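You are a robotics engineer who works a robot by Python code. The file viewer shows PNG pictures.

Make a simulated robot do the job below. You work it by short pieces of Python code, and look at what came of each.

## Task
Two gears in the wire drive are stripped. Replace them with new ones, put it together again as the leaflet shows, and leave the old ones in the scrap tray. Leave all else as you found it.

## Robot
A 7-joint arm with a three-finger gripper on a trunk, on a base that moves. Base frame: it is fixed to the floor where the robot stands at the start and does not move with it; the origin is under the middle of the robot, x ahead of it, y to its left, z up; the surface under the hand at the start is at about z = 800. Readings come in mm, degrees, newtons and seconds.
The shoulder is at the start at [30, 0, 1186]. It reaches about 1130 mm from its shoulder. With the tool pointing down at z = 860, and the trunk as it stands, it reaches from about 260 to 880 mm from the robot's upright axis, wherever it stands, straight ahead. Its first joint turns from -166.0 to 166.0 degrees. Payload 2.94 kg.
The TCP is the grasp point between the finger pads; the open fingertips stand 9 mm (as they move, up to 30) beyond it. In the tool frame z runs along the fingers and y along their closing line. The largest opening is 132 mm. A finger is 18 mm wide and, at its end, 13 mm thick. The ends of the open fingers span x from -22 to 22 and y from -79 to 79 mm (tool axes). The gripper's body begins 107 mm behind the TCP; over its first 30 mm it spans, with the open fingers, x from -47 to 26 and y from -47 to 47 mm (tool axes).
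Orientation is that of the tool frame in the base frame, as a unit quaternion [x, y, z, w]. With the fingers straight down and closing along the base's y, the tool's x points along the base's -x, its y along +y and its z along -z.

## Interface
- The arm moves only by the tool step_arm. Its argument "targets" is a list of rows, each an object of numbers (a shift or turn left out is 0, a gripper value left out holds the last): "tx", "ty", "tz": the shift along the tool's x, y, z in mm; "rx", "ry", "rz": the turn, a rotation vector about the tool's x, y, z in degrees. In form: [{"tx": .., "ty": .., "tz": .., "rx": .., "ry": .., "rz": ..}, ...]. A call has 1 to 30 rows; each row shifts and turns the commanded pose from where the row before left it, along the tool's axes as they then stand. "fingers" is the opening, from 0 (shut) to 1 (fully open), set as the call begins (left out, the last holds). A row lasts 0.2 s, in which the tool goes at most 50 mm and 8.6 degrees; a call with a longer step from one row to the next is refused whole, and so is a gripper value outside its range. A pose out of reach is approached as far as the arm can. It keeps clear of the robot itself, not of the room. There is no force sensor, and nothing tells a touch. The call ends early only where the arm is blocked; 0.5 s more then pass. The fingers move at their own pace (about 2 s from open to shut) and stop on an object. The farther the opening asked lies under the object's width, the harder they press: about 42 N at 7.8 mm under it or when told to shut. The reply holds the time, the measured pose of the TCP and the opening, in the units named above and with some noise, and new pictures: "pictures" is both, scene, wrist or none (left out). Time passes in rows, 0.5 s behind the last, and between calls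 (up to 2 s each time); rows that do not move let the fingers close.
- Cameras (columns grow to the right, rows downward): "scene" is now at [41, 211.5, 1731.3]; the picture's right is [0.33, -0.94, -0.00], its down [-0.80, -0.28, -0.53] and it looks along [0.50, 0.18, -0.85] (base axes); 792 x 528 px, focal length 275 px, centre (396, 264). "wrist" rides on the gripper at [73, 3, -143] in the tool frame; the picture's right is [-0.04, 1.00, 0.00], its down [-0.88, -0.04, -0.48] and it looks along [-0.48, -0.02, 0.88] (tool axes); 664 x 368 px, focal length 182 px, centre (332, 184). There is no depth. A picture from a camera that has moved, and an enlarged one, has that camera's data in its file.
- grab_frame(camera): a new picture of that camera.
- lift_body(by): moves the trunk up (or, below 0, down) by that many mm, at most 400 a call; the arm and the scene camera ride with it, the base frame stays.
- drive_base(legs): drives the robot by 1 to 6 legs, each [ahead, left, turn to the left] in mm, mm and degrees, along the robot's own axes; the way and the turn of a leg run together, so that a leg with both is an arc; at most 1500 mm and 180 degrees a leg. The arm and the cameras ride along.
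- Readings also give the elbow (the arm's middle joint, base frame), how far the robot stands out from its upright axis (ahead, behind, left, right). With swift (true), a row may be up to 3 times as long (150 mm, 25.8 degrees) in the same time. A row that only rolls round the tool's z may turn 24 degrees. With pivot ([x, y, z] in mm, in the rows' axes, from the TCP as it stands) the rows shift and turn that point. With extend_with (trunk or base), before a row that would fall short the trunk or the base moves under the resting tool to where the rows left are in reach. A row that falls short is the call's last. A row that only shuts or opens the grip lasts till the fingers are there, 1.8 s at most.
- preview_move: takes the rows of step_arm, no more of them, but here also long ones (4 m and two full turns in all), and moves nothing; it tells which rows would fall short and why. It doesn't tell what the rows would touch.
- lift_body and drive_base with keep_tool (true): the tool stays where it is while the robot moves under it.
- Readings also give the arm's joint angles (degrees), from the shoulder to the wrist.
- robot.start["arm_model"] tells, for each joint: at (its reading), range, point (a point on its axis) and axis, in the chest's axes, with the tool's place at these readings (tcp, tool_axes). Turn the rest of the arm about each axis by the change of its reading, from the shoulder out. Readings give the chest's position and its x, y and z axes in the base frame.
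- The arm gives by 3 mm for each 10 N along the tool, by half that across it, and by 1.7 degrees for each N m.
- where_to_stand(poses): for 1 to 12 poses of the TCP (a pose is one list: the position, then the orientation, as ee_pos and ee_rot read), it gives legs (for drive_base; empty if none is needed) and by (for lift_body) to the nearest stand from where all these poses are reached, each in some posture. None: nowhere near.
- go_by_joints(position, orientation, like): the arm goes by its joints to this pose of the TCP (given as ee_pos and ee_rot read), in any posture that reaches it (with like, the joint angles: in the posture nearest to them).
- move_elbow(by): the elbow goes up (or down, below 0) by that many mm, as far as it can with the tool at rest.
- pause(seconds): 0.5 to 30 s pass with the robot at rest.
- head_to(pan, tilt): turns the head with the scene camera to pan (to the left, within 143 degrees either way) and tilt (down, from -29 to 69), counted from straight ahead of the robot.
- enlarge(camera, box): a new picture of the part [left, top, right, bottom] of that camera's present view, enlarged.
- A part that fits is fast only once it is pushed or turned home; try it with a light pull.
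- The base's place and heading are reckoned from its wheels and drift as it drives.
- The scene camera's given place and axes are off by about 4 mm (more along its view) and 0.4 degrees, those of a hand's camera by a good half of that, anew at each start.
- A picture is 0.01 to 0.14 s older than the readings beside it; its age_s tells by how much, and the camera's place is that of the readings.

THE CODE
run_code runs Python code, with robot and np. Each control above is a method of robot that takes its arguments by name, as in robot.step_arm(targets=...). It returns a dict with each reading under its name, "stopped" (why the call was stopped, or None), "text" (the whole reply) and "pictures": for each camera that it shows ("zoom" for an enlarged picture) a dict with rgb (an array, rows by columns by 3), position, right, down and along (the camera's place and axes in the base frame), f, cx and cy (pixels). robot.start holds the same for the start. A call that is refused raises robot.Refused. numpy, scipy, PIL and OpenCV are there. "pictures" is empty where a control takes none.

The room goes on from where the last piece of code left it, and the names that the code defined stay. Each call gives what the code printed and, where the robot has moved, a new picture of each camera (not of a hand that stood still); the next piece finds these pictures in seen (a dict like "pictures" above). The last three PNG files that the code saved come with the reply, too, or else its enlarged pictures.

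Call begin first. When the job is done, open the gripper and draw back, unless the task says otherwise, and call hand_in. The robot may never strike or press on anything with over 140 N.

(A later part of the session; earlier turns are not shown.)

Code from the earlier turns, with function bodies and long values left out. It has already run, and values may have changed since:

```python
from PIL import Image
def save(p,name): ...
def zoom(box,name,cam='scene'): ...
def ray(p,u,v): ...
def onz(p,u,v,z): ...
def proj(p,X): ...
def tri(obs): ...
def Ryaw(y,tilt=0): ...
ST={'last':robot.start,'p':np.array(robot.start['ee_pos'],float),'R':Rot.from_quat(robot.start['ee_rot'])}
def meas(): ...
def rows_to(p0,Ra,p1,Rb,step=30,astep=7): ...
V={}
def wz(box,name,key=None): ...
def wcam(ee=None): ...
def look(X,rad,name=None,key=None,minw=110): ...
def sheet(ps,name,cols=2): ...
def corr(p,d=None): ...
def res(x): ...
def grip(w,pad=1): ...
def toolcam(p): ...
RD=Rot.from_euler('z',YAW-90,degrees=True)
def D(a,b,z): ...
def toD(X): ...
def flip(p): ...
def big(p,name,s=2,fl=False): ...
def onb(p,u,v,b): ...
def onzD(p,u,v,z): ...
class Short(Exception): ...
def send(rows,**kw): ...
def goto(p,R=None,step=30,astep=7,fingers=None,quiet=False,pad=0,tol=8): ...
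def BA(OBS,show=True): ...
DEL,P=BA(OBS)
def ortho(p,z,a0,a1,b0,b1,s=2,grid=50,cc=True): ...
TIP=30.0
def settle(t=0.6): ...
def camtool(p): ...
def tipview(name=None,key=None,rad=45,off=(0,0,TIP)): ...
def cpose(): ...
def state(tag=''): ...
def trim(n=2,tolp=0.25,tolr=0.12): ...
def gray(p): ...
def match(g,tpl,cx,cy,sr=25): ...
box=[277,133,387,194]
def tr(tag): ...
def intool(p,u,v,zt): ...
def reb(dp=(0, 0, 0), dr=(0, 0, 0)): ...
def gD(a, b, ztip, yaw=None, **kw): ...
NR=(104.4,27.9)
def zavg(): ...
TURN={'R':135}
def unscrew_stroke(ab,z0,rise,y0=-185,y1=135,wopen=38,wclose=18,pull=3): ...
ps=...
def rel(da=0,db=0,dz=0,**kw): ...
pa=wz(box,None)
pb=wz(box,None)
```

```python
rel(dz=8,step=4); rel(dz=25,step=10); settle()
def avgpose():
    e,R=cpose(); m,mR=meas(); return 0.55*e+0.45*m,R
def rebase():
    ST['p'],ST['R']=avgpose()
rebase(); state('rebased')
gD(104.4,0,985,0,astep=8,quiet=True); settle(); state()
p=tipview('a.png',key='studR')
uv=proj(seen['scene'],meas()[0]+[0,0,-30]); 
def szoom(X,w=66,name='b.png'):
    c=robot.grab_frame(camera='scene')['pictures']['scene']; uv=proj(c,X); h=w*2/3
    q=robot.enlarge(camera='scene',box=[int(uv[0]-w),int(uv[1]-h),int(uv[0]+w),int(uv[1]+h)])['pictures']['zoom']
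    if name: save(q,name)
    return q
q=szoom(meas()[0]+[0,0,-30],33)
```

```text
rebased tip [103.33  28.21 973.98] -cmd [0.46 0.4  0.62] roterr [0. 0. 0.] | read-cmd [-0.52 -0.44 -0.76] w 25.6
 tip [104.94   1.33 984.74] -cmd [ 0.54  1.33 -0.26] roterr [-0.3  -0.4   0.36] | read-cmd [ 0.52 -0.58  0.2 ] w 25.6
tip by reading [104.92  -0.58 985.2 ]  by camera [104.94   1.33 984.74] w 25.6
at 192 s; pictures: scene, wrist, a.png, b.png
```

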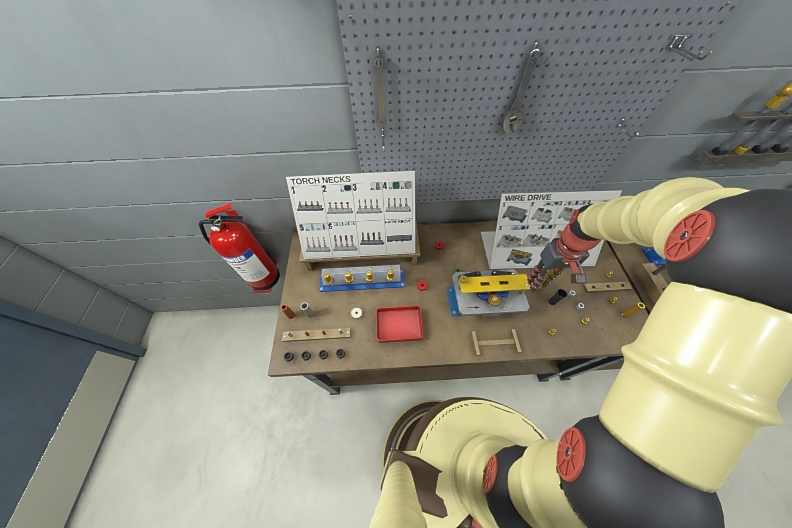

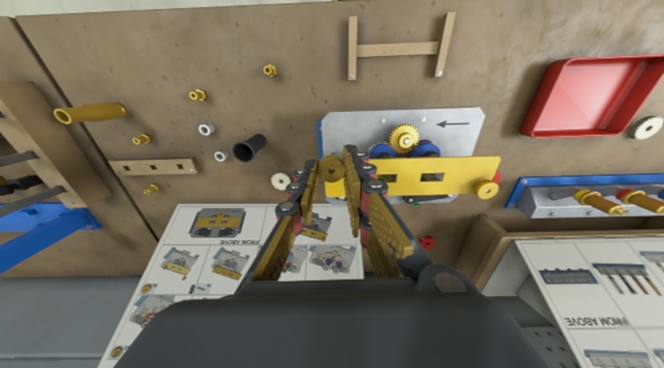

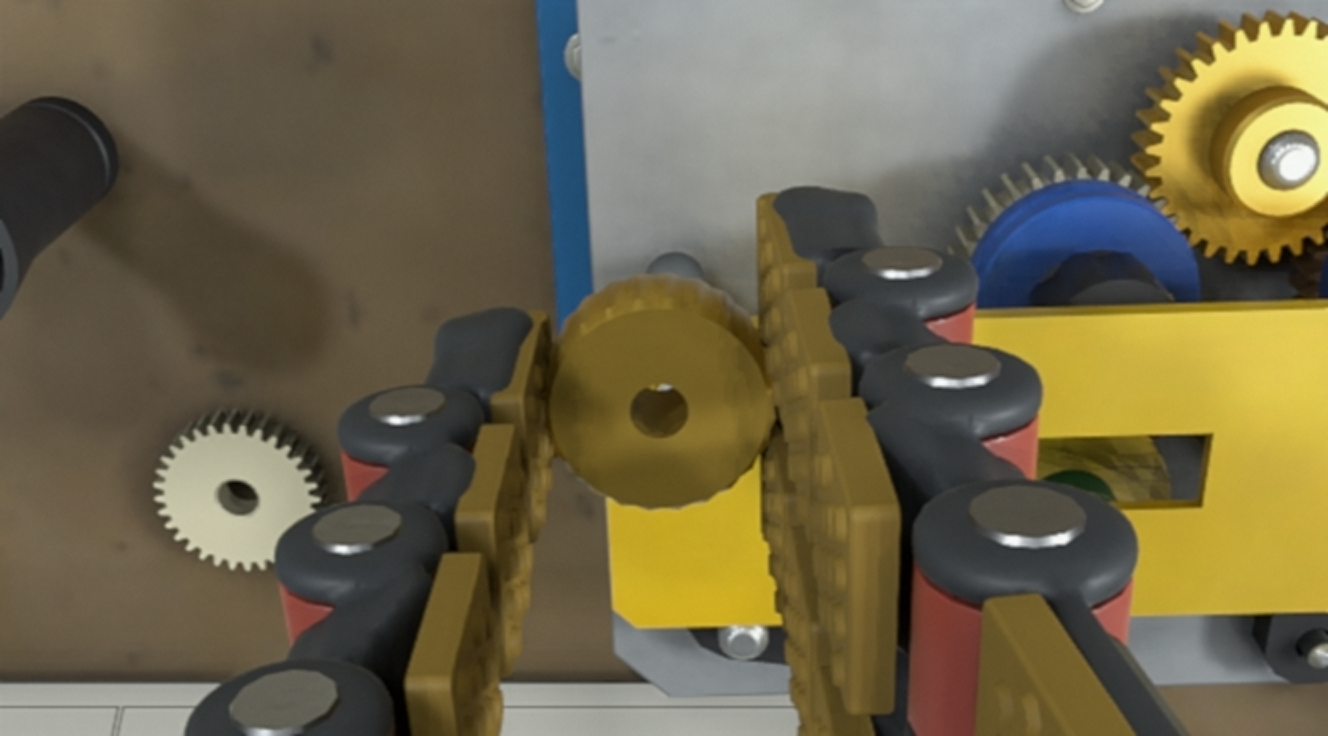

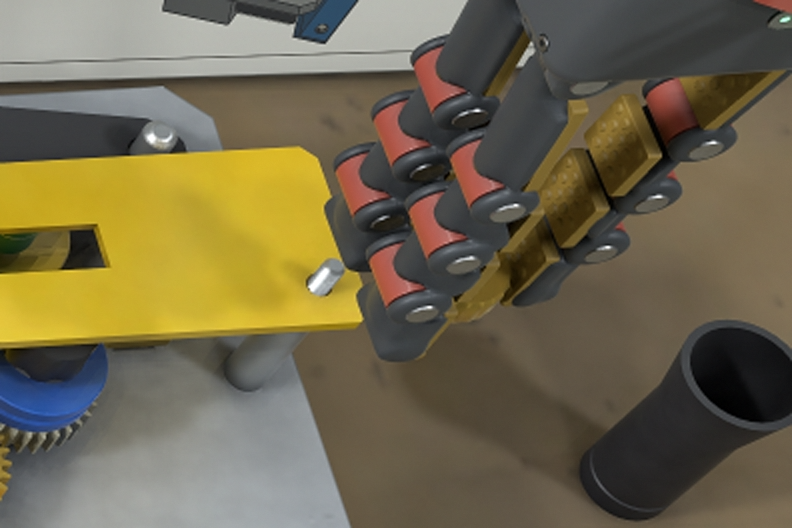

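```python
def both():
    e,R=cpose(); m,mR=meas(); return e,m
def touch_down(zmin,step=2.0,verbose=True):
    # lower until the arm no longer follows; returns tip height at contact or None
    e0,m0=both(); hist=[]
    while ST['p'][2]-TIP-step>=zmin-1e-6:
        rel(dz=-step); e,m=both()
        de,dm=np.linalg.norm(e-e0),np.linalg.norm(m-m0)
        hist.append((ST['p'][2]-TIP,e[2]-TIP,m[2]-TIP,de,dm))
        if verbose: print('cmd %.1f cam %.1f read %.1f  d %.2f %.2f'%hist[-1])
        if de<0.6 and dm<0.6: return (e[2]+m[2])/2-TIP
        e0,m0=e,m
    return None
PARK={'nutR':(160,-138)}
gD(*PARK['nutR'],960,quiet=True); gD(*PARK['nutR'],830,quiet=True); gD(*PARK['nutR'],812,step=8,quiet=True); settle(); state()
p=tipview('a.png')
print(touch_down(798))
p=tipview('b.png'); q=szoom(meas()[0]+[0,0,-20],33,'c.png')
```

```text
tip [ 163.94 -137.16  812.74] -cmd [3.94 0.84 0.74] roterr [ 0.33 -0.31 -0.15] | read-cmd [ 3.88  0.39 -0.5 ] w 25.6
tip by reading [ 163.88 -137.61  811.5 ]  by camera [ 163.94 -137.16  812.74] w 25.6
cmd 810.0 cam 811.2 read 810.4  d 1.81 1.58
cmd 808.0 cam 808.1 read 808.3  d 3.17 2.66
cmd 806.0 cam 806.1 read 807.4  d 2.03 2.09
cmd 804.0 cam 804.6 read 805.0  d 1.75 2.44
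cmd 802.0 cam 802.8 read 802.7  d 2.21 2.32
cmd 800.0 cam 801.4 read 801.0  d 2.48 2.17
cmd 798.0 cam 801.3 read 800.9  d 0.10 0.14
801.1177701318215
tip by reading [ 163.16 -139.04  800.9 ]  by camera [ 164.21 -138.6   801.34] w 25.6
at 201 s; pictures: scene, wrist, a.png, b.png, c.png
```

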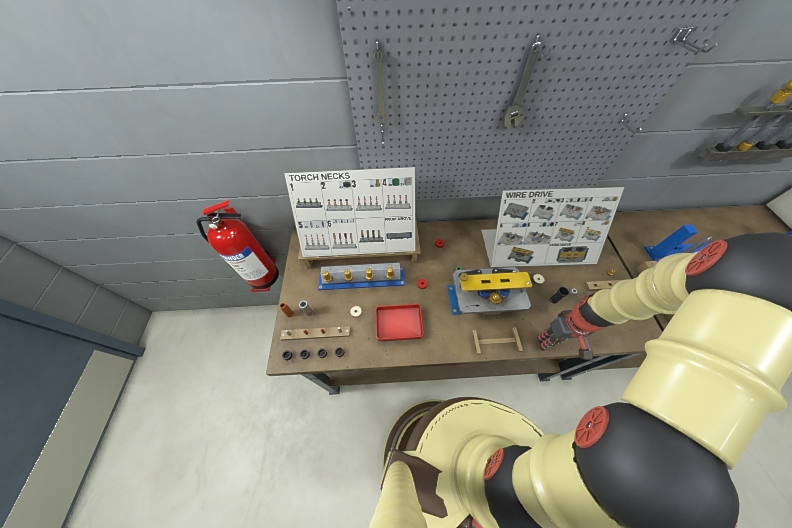

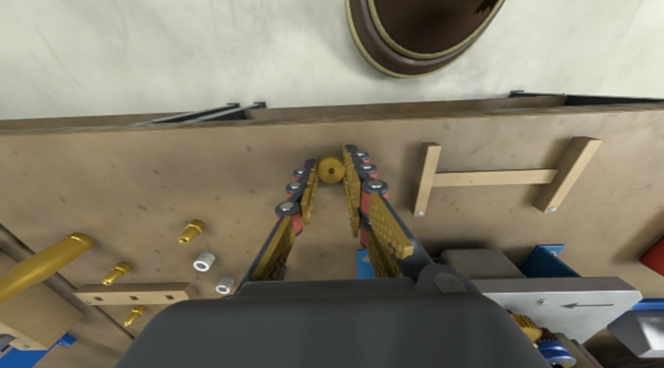

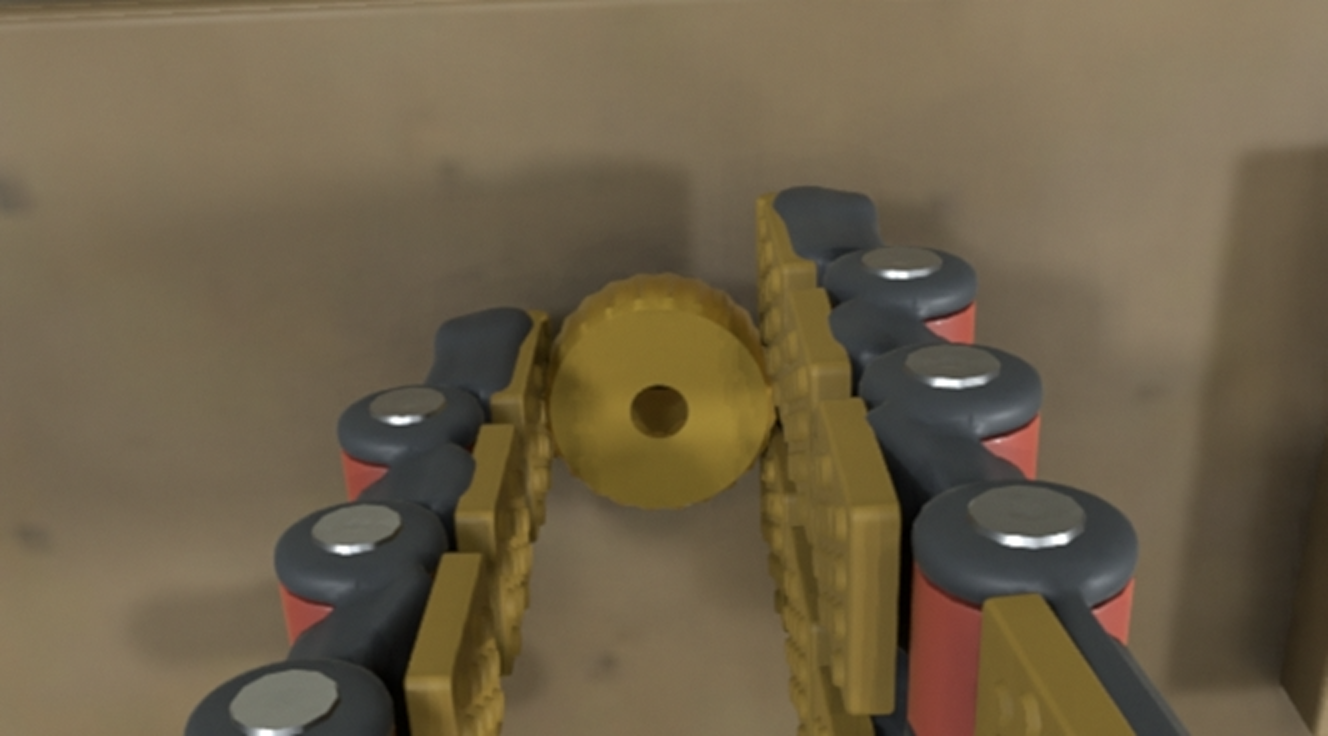

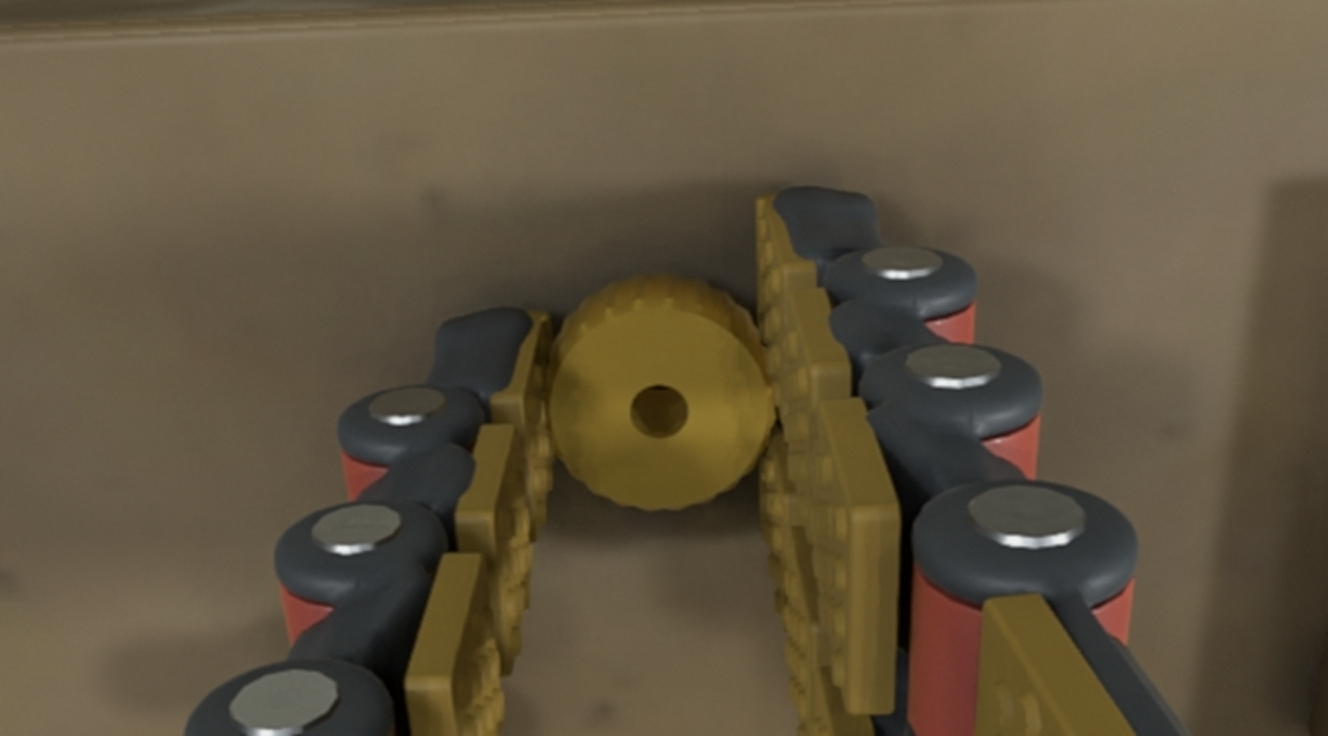

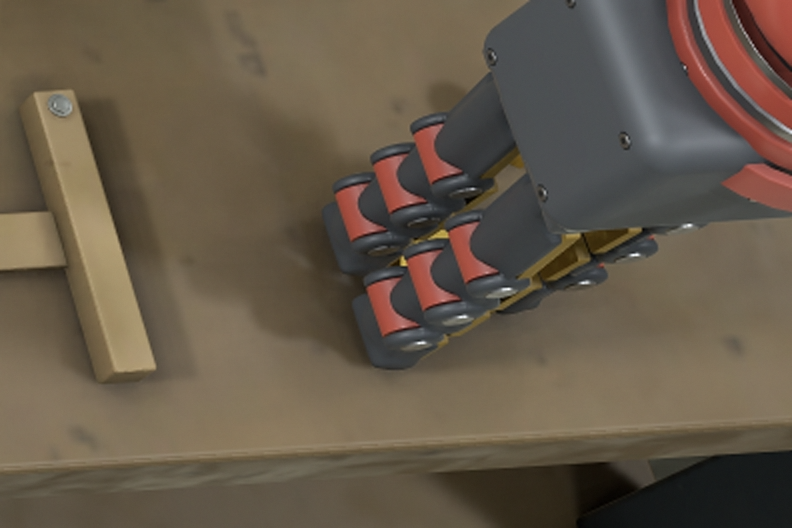

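```python
rel(dz=3); pa=wz(box,None); grip(38); settle(); pb=wz(box,None)
rel(dz=25,step=10); settle(); pc=wz(box,None); V['nutRpark']=pc
rel(dz=150); rebase()
NL=(-104.4,61.0)
gD(*NL,975,0,quiet=True); settle(); rebase(); gD(*NL,955,0,quiet=True,step=10); settle(); state(); pd=wz(box,None)
sheet([pa,pb,pc,pd],'a.png'); print(proj(corr(pd),P['nutL']))
```

```text
tip [-104.02   59.7   953.05] -cmd [ 0.38 -1.3  -1.95] roterr [ 0.28  0.18 -0.08] | read-cmd [-0.43 -2.37 -0.4 ] w 38.3
[327.  188.9]
at 212 s; pictures: scene, wrist, a.png
```

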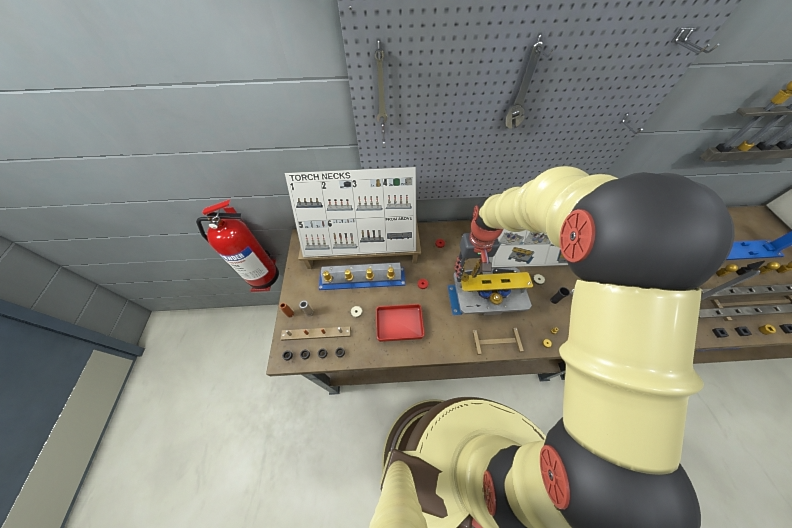

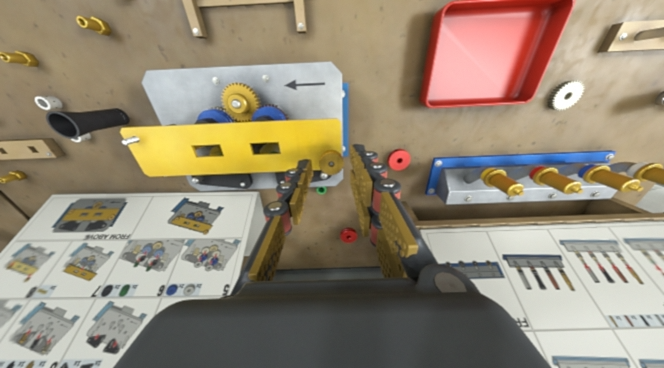

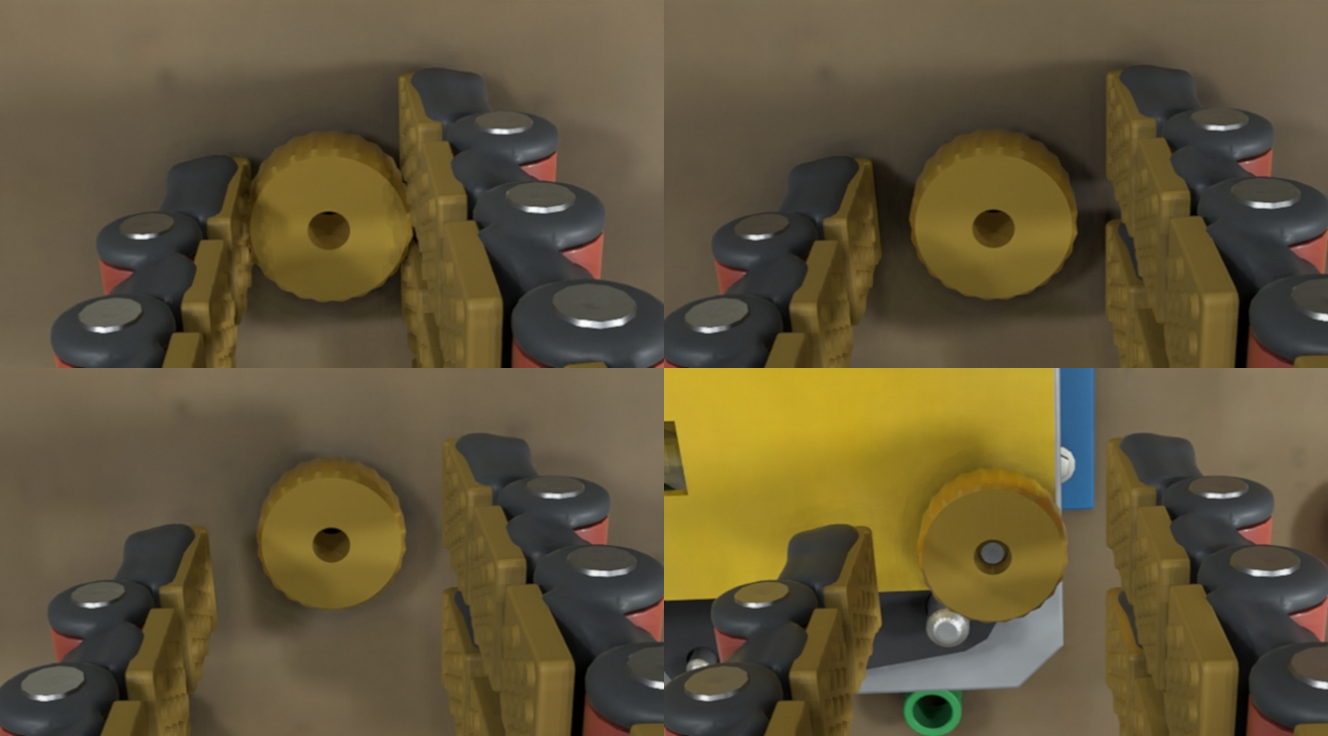

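```python
def recenter(ab,z,yaw=None):
    rebase(); gD(*ab,z,ST['yaw'] if yaw is None else yaw,quiet=True,astep=8.5,step=8)
def stroke(ab,z0,rise,y0,y1,wopen=38,wclose=18,pull=3,astep=7):
    if ST['last']['width']<wopen-2: grip(wopen)
    recenter(ab,z0,y0); settle(0.5); recenter(ab,z0)
    w=grip(wclose); settle(0.5); pa=wz(box,None)
    gD(*ab,z0+rise,y1,astep=astep,quiet=True); settle(0.5); t1=state('turned'); pb=wz(box,None)
    e0,m0=both(); rel(dz=pull); settle(0.5); e,m=both(); pc=wz(box,None)
    d=max(np.linalg.norm(e-e0),np.linalg.norm(m-m0))
    if d<0.8: rel(dz=-pull)
    return d,[pa,pb,pc]
gD(*NL,936.5,step=8,quiet=True)
TURN['L']=0; ps=[]
for i in range(4):
    z0=935.5+TURN['L']/360
    d,q=stroke(NL,z0,1.2,-160,150); TURN['L']+=310; ps+=q; print(TURN,d,ST['last']['joint angles'])
    if d>0.8: break
sheet(ps,'a.png',3)
```

```text
turned tip [-103.86   61.65  934.13] -cmd [ 0.54  0.65 -2.57] roterr [0.01 0.05 0.06] | read-cmd [ 0.75 -0.32 -1.2 ] w 25.7
{'R': 1095, 'L': 310} 0.03419986152542103 [-17.3, 11.6, 33.8, 96.4, 0.1, 37.9, -156.1]
turned tip [-104.94   62.11  938.35] -cmd [-0.54  1.11  0.79] roterr [-0.02 -0.1   0.05] | read-cmd [-0.43 -0.95 -1.46] w 25.5
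{'R': 1095, 'L': 620} 0.09830149653730076 [-17.3, 11.5, 34.0, 96.0, -0.1, 38.3, -155.9]
turned tip [-105.2    61.31  938.06] -cmd [-0.8   0.31 -0.36] roterr [ 0.03 -0.01 -0.04] | read-cmd [-0.42 -1.83 -2.32] w 25.9
{'R': 1095, 'L': 930} 1.3081468937515581 [-17.3, 11.2, 34.4, 95.8, 0.1, 38.4, -156.0]
at 279 s; pictures: scene, wrist, a.png
```

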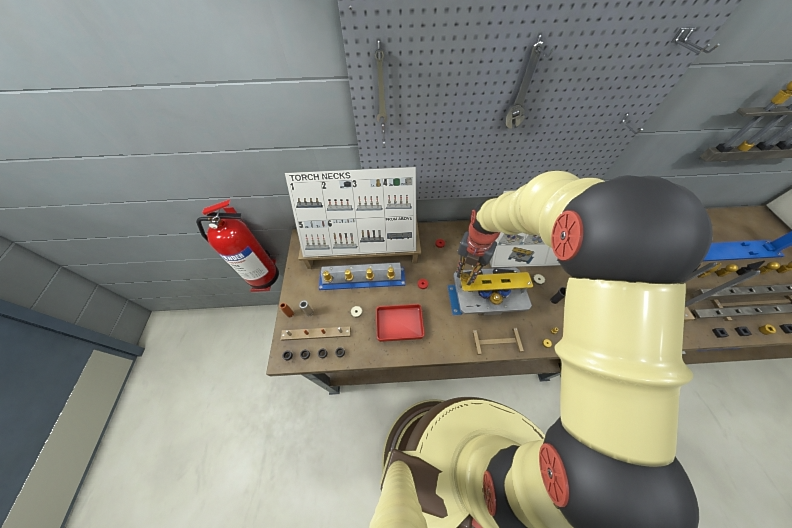

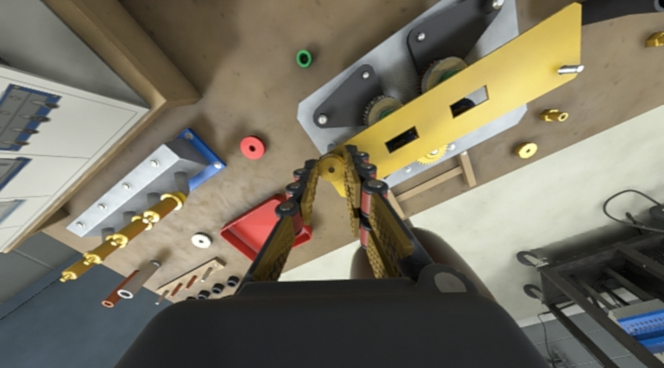

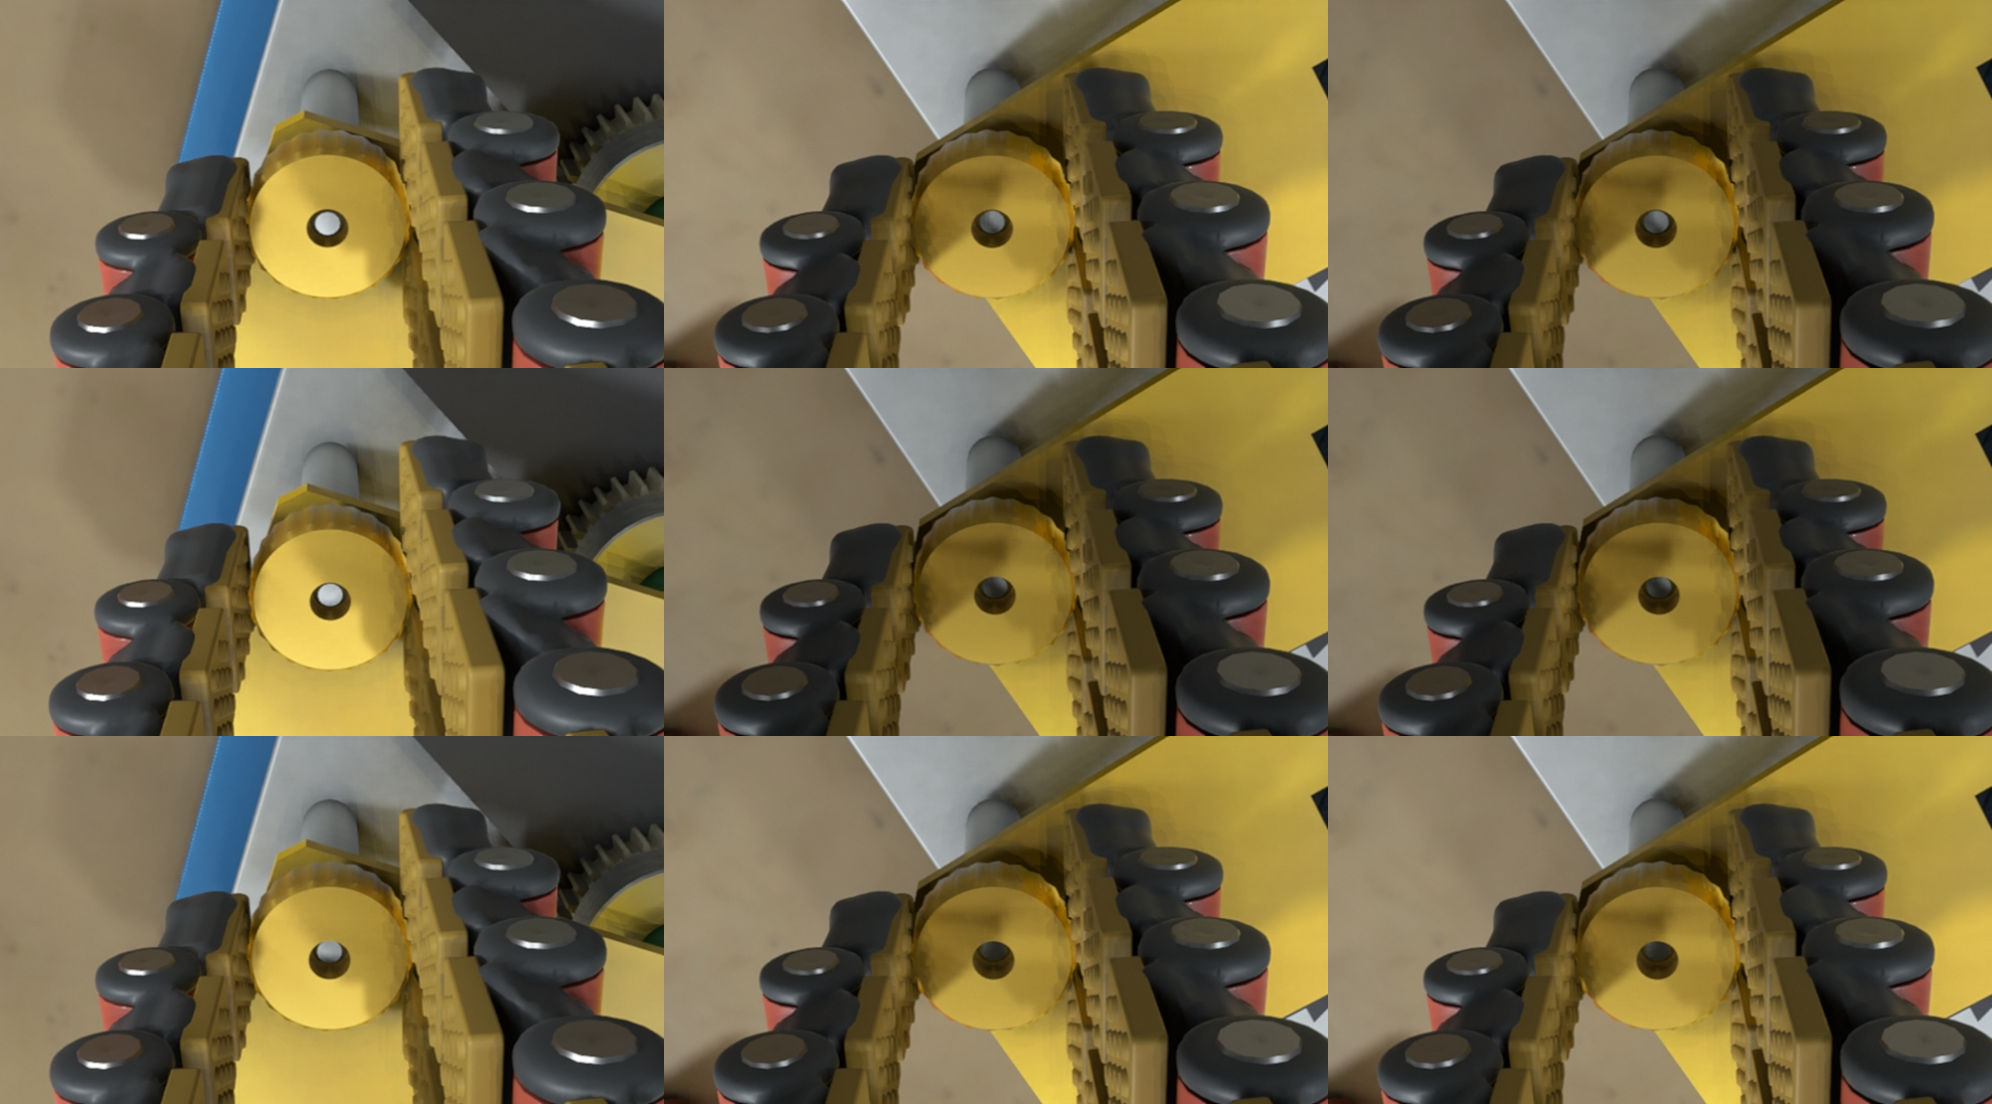

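```python
def bgshift(pa,pb,c=(330,88),hw=(45,24)):
    g=gray(pa); t=g[c[1]-hw[1]:c[1]+hw[1]+1,c[0]-hw[0]:c[0]+hw[0]+1]
    u,v,sc=match(gray(pb),t,c[0],c[1],20); return np.round([u-c[0],v-c[1],sc],2).tolist()
print(bgshift(ps[-2],ps[-1]),bgshift(ps[-5],ps[-4])); state()
rel(dz=2); settle(); pn=wz(box,None); print(bgshift(ps[-1],pn)); state()
sheet([ps[-1],pn],'a.png')
```

```text
[-0.33, -0.36, 1.0] [-0.26, -0.35, 1.0]
 tip [-103.95   61.01  937.74] -cmd [ 0.45  0.01 -3.68] roterr [-0.13 -0.    0.03] | read-cmd [-0.46 -1.77 -5.32] w 25.9
[-0.09, -0.11, 1.0]
 tip [-103.91   61.01  937.68] -cmd [ 0.49  0.01 -5.74] roterr [-0.16  0.02  0.  ] | read-cmd [-0.46 -1.77 -7.32] w 25.9
at 280 s; pictures: scene, wrist, a.png
```

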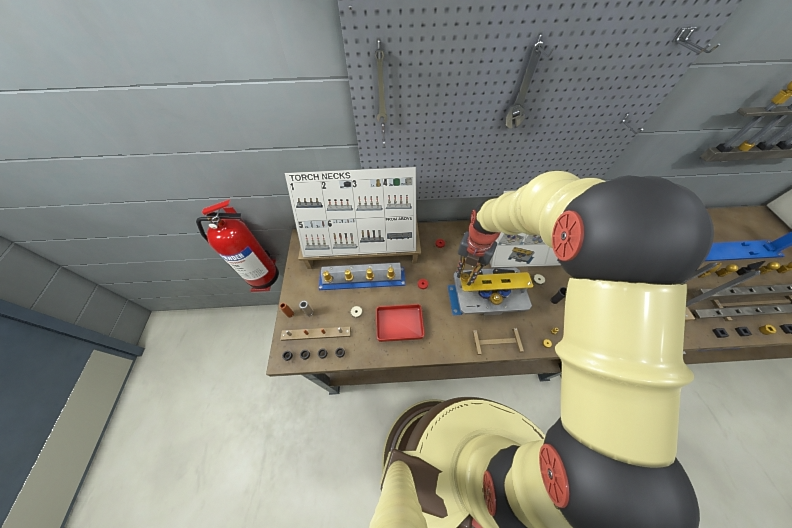

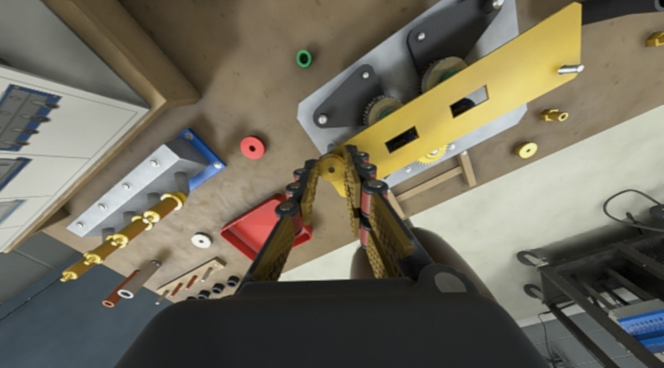

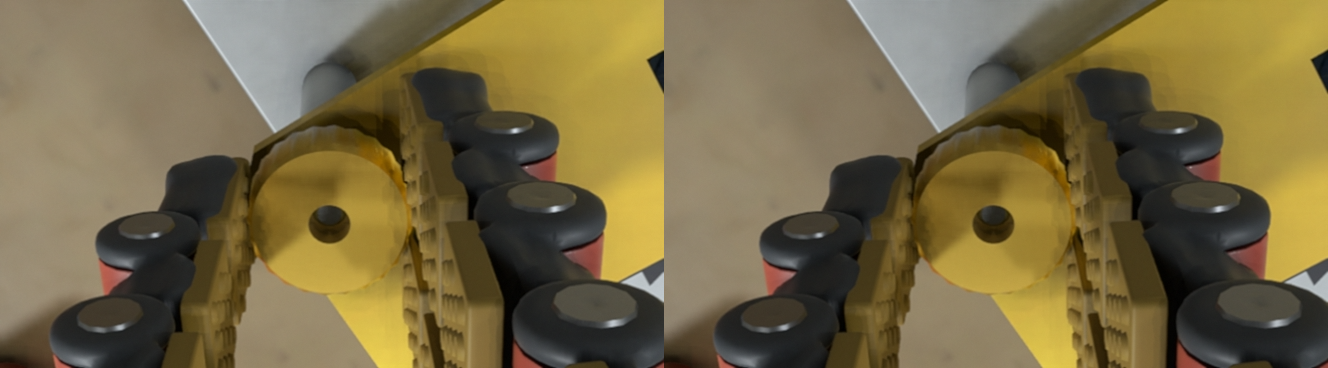

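```python
rel(dz=-5)
d,q=stroke(NL,937.5,1.5,-160,110); TURN['L']+=270
print(d,bgshift(q[1],q[2])); state()
sheet(q,'a.png',2)
```

```text
turned tip [-103.94   61.31  936.54] -cmd [ 0.46  0.31 -2.46] roterr [-0.46 -0.03 -0.  ] | read-cmd [ 0.41  0.28 -1.9 ] w 25.6
3.4516901136116793 [-2.06, -1.75, 0.99]
 tip [-103.86   60.44  939.88] -cmd [ 0.54 -0.56 -2.12] roterr [-0.41 -0.07 -0.16] | read-cmd [ 1.82  0.04 -3.1 ] w 25.6
at 303 s; pictures: scene, wrist, a.png
```

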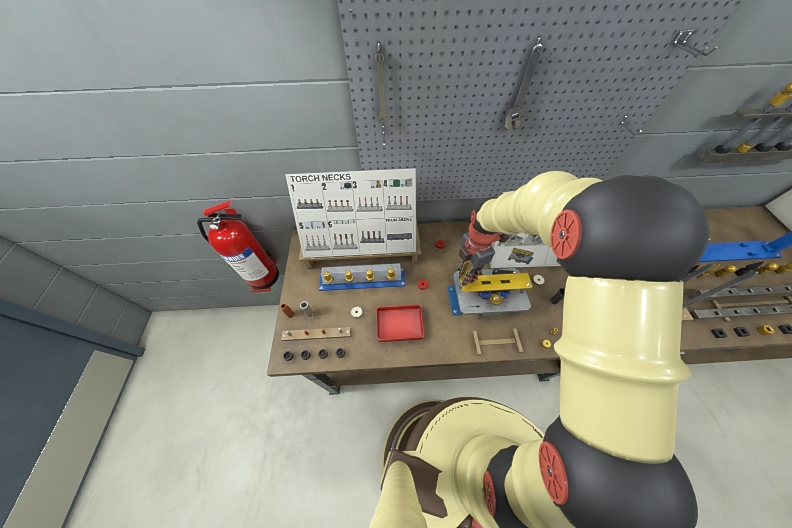

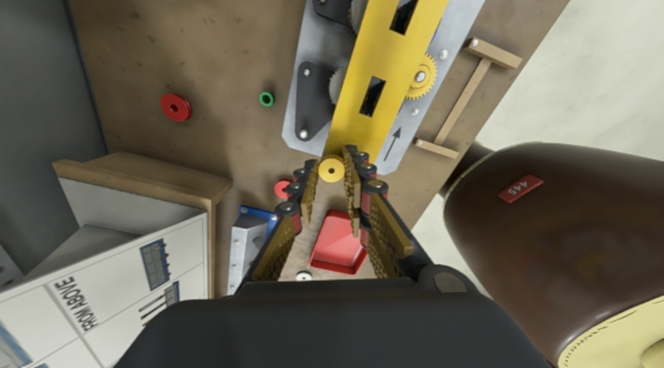

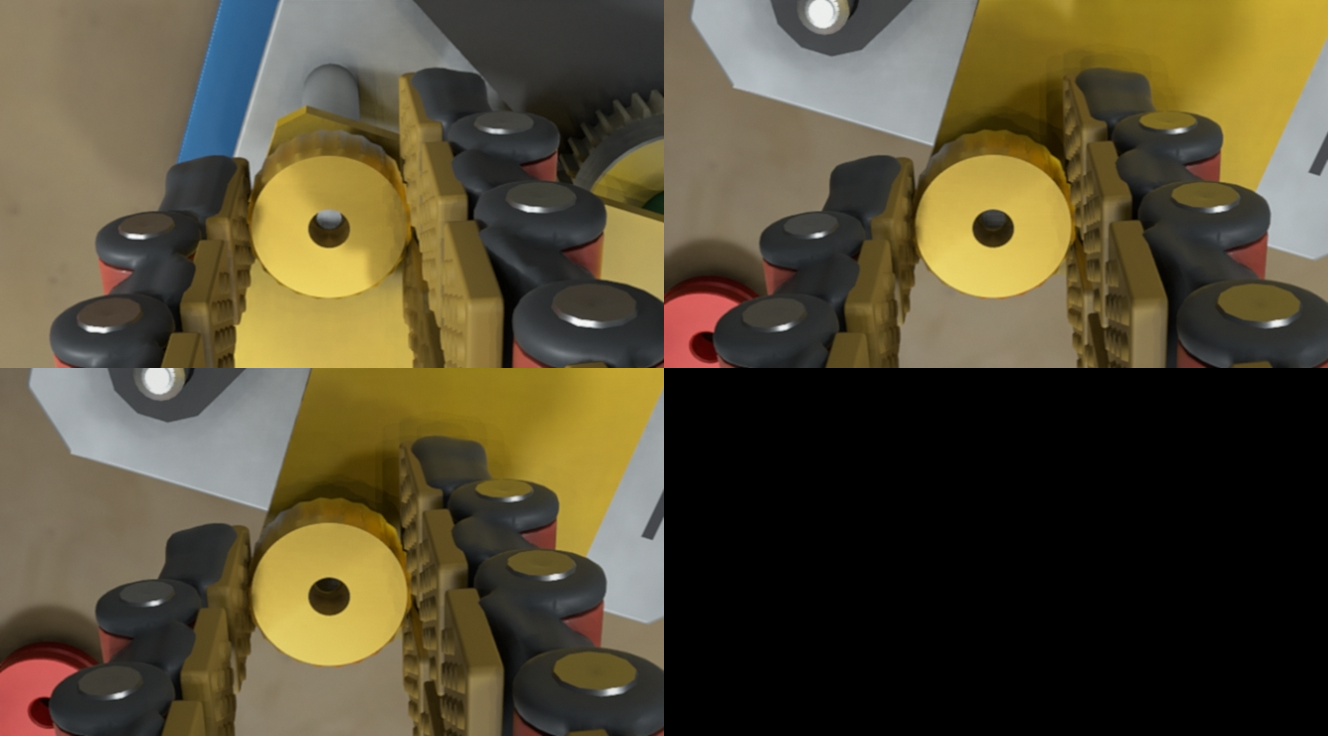

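```python
def travel(a,b,z,yaw=0,zs=975):
    # up, across, re-zero, down to z
    t=toD(ST['p']); 
    if t[2]-TIP<zs: goto(D(t[0],t[1],zs+TIP),quiet=True)
    zs=max(zs,z)
    gD(a,b,zs,yaw,astep=8,quiet=True); rebase()
    if z<zs-40: gD(a,b,z+25,yaw,quiet=True); rebase()
    gD(a,b,z,yaw,step=12,quiet=True); settle(0.5)
rel(dz=8,step=4); rel(dz=25,step=10); rebase()
PARK['nutL']=(-165,-138)
travel(*PARK['nutL'],809); state()
z=touch_down(796); print(z); assert z is not None
rel(dz=2.5); pa=wz(box,None); grip(38); settle(); pb=wz(box,None); state()
rel(dz=25,step=10); settle(); pc=wz(box,None); V['nutLpark']=pc
travel(0,44,975,90); state()
pd=look(D(0,44,931),60,None,'cov0')
sheet([pa,pb,pc,pd],'a.png')
```

```text
tip [-166.94 -135.49  808.46] -cmd [-1.94  2.51 -0.54] roterr [-0.02  0.16  0.1 ] | read-cmd [-0.39  0.93 -1.7 ] w 25.6
cmd 807.0 cam 806.3 read 806.4  d 2.36 1.55
cmd 805.0 cam 803.9 read 804.0  d 2.93 3.86
cmd 803.0 cam 803.5 read 802.4  d 0.69 2.79
cmd 801.0 cam 803.5 read 802.3  d 0.11 0.17
802.91567059702
 tip [-164.89 -136.58  803.35] -cmd [ 0.11  1.42 -0.15] roterr [0.04 0.05 0.14] | read-cmd [ 0.19  0.36 -1.1 ] w 37.5
 tip [  0.9   43.82 974.85] -cmd [ 0.9  -0.18 -0.15] roterr [-0.06 -0.2  -0.29] | read-cmd [-1.13  0.42 -1.6 ] w 37.5
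at 323 s; pictures: scene, wrist, a.png
```

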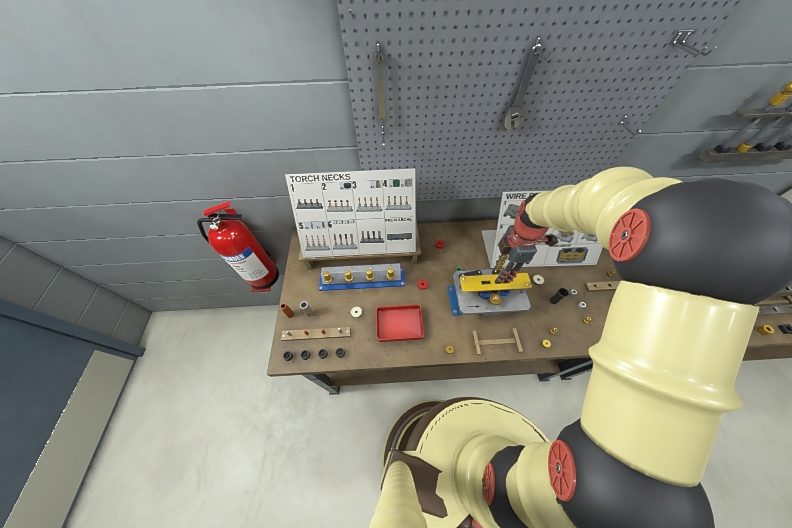

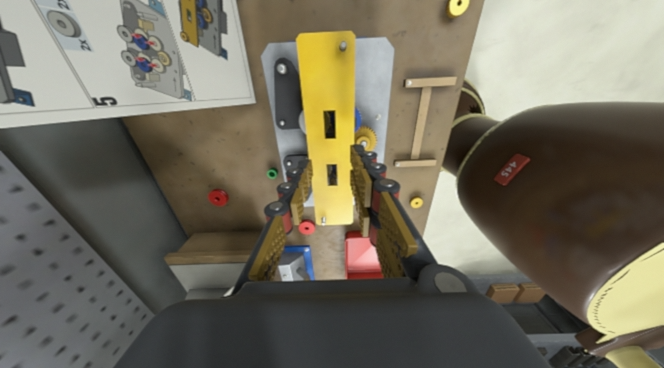

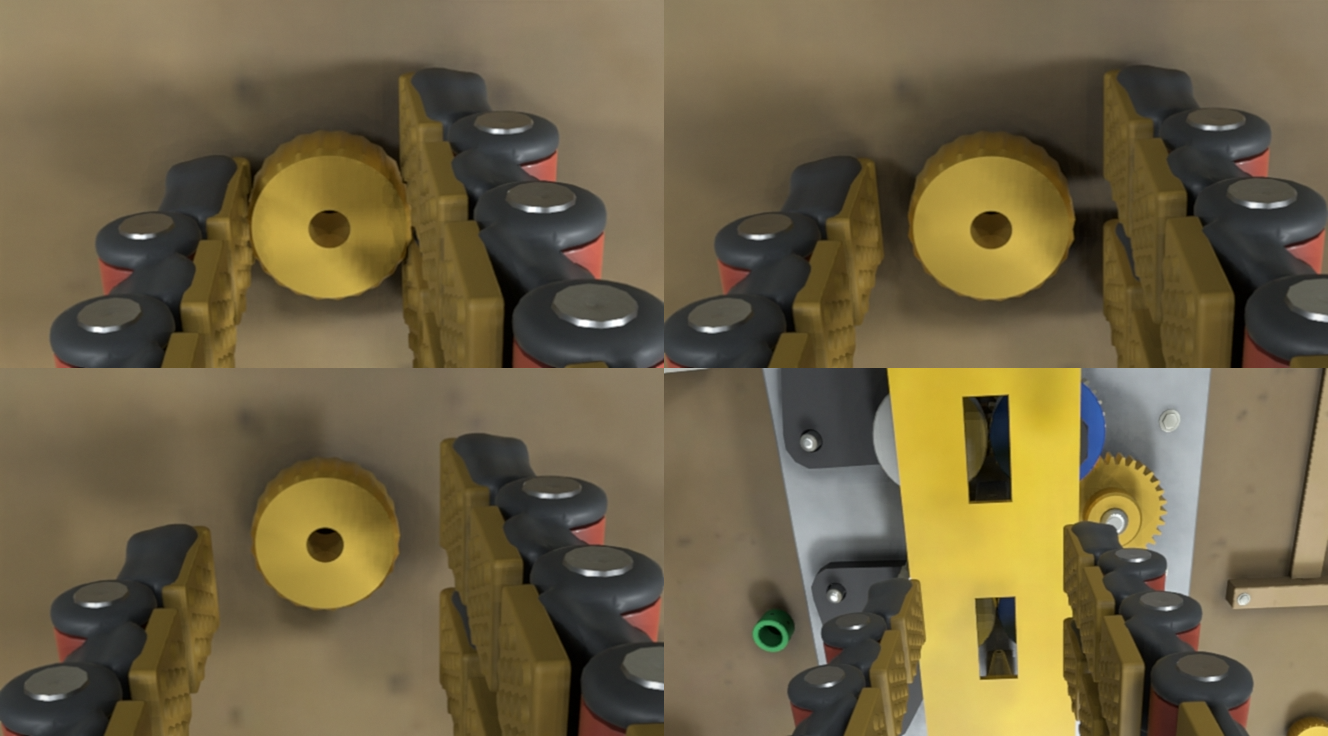

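```python
grip(76); settle()
pw=look(D(40,44,931),90,None,'cov1')
# cover top height from window corners
wc=[tri([(corr(V['c0']),256,257),(corr(V['v1']),217,259),(corr(V['s1w']),459/2,499/2),(corr(V['t2']),231,202)]),
    tri([(corr(V['c0']),439,248),(corr(V['v1']),435,248),(corr(V['s1w']),877/2,484/2),(corr(V['t2']),423,218)])]
print([(toD(w[0]),w[1]) for w in wc])
Image.fromarray(ortho(pw,932,-130,130,-10,100,5,10)).save('a.png')
```

```text
[(array([ 47.6,  37.9, 931.6]), [0.8, 1.2, 1.3, 1.2]), (array([-47.8,  38.1, 931.5]), [0.5, 1.2, 0.6, 0.4])]
at 325 s; pictures: scene, wrist, a.png
```

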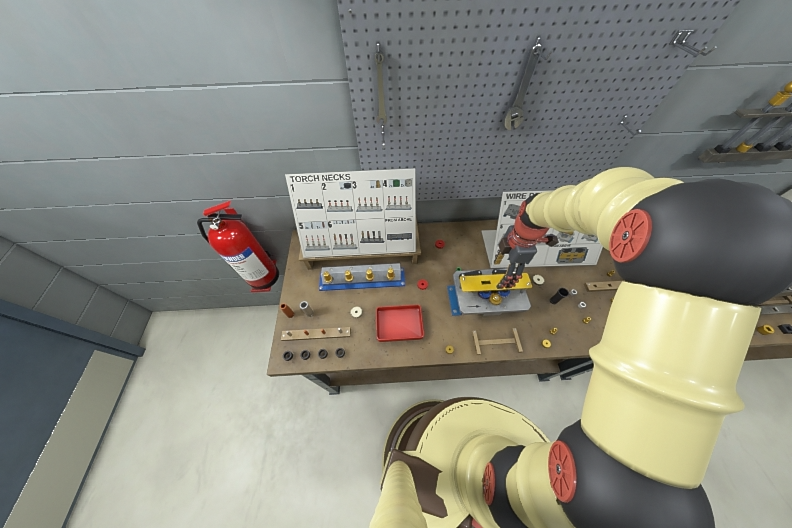

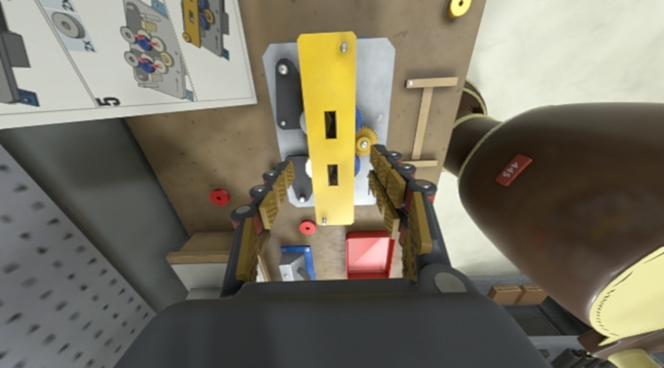

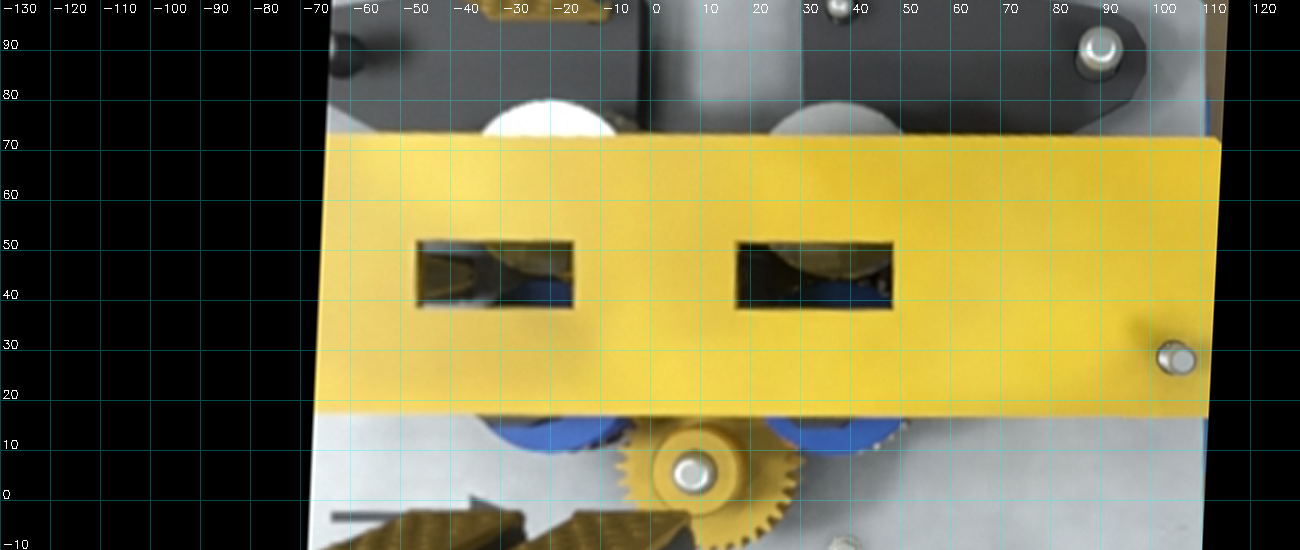

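```python
grip(68)
gD(0,45,945,90,quiet=True,step=12); rebase(); gD(0,45,922,90,quiet=True,step=8); settle(); state()
BW=[240,20,424,240]
pa=wz([232,25,432,136+100],None)
print(grip(50)); settle(); state('gripped'); pb=wz([232,25,432,236],None); V['covgrip']=pb
V['covgripR']=look(D(105,28,932),20,None); V['covgripL']=look(D(-105,62,932),20,None)
rel(dz=4,step=2); settle(); state('up4'); pc=wz([232,25,432,236],None)
sheet([pa,pb,pc],'a.png',3); sheet([V['covgripR'],V['covgripL']],'b.png')
```

```text
tip [  0.81  46.02 922.15] -cmd [0.81 1.02 0.15] roterr [ 0.06 -0.2  -0.08] | read-cmd [ 0.65  0.31 -0.6 ] w 67.4
55.5
gripped tip [  0.81  44.35 922.37] -cmd [ 0.81 -0.65  0.37] roterr [-0.64 -0.   -0.14] | read-cmd [ 0.42 -0.23  0.4 ] w 55.5
up4 tip [  0.83  44.34 926.87] -cmd [ 0.83 -0.66  0.87] roterr [-0.03 -0.1  -0.21] | read-cmd [ 0.02 -1.47 -0.2 ] w 55.5
at 332 s; pictures: scene, wrist, a.png, b.png
```

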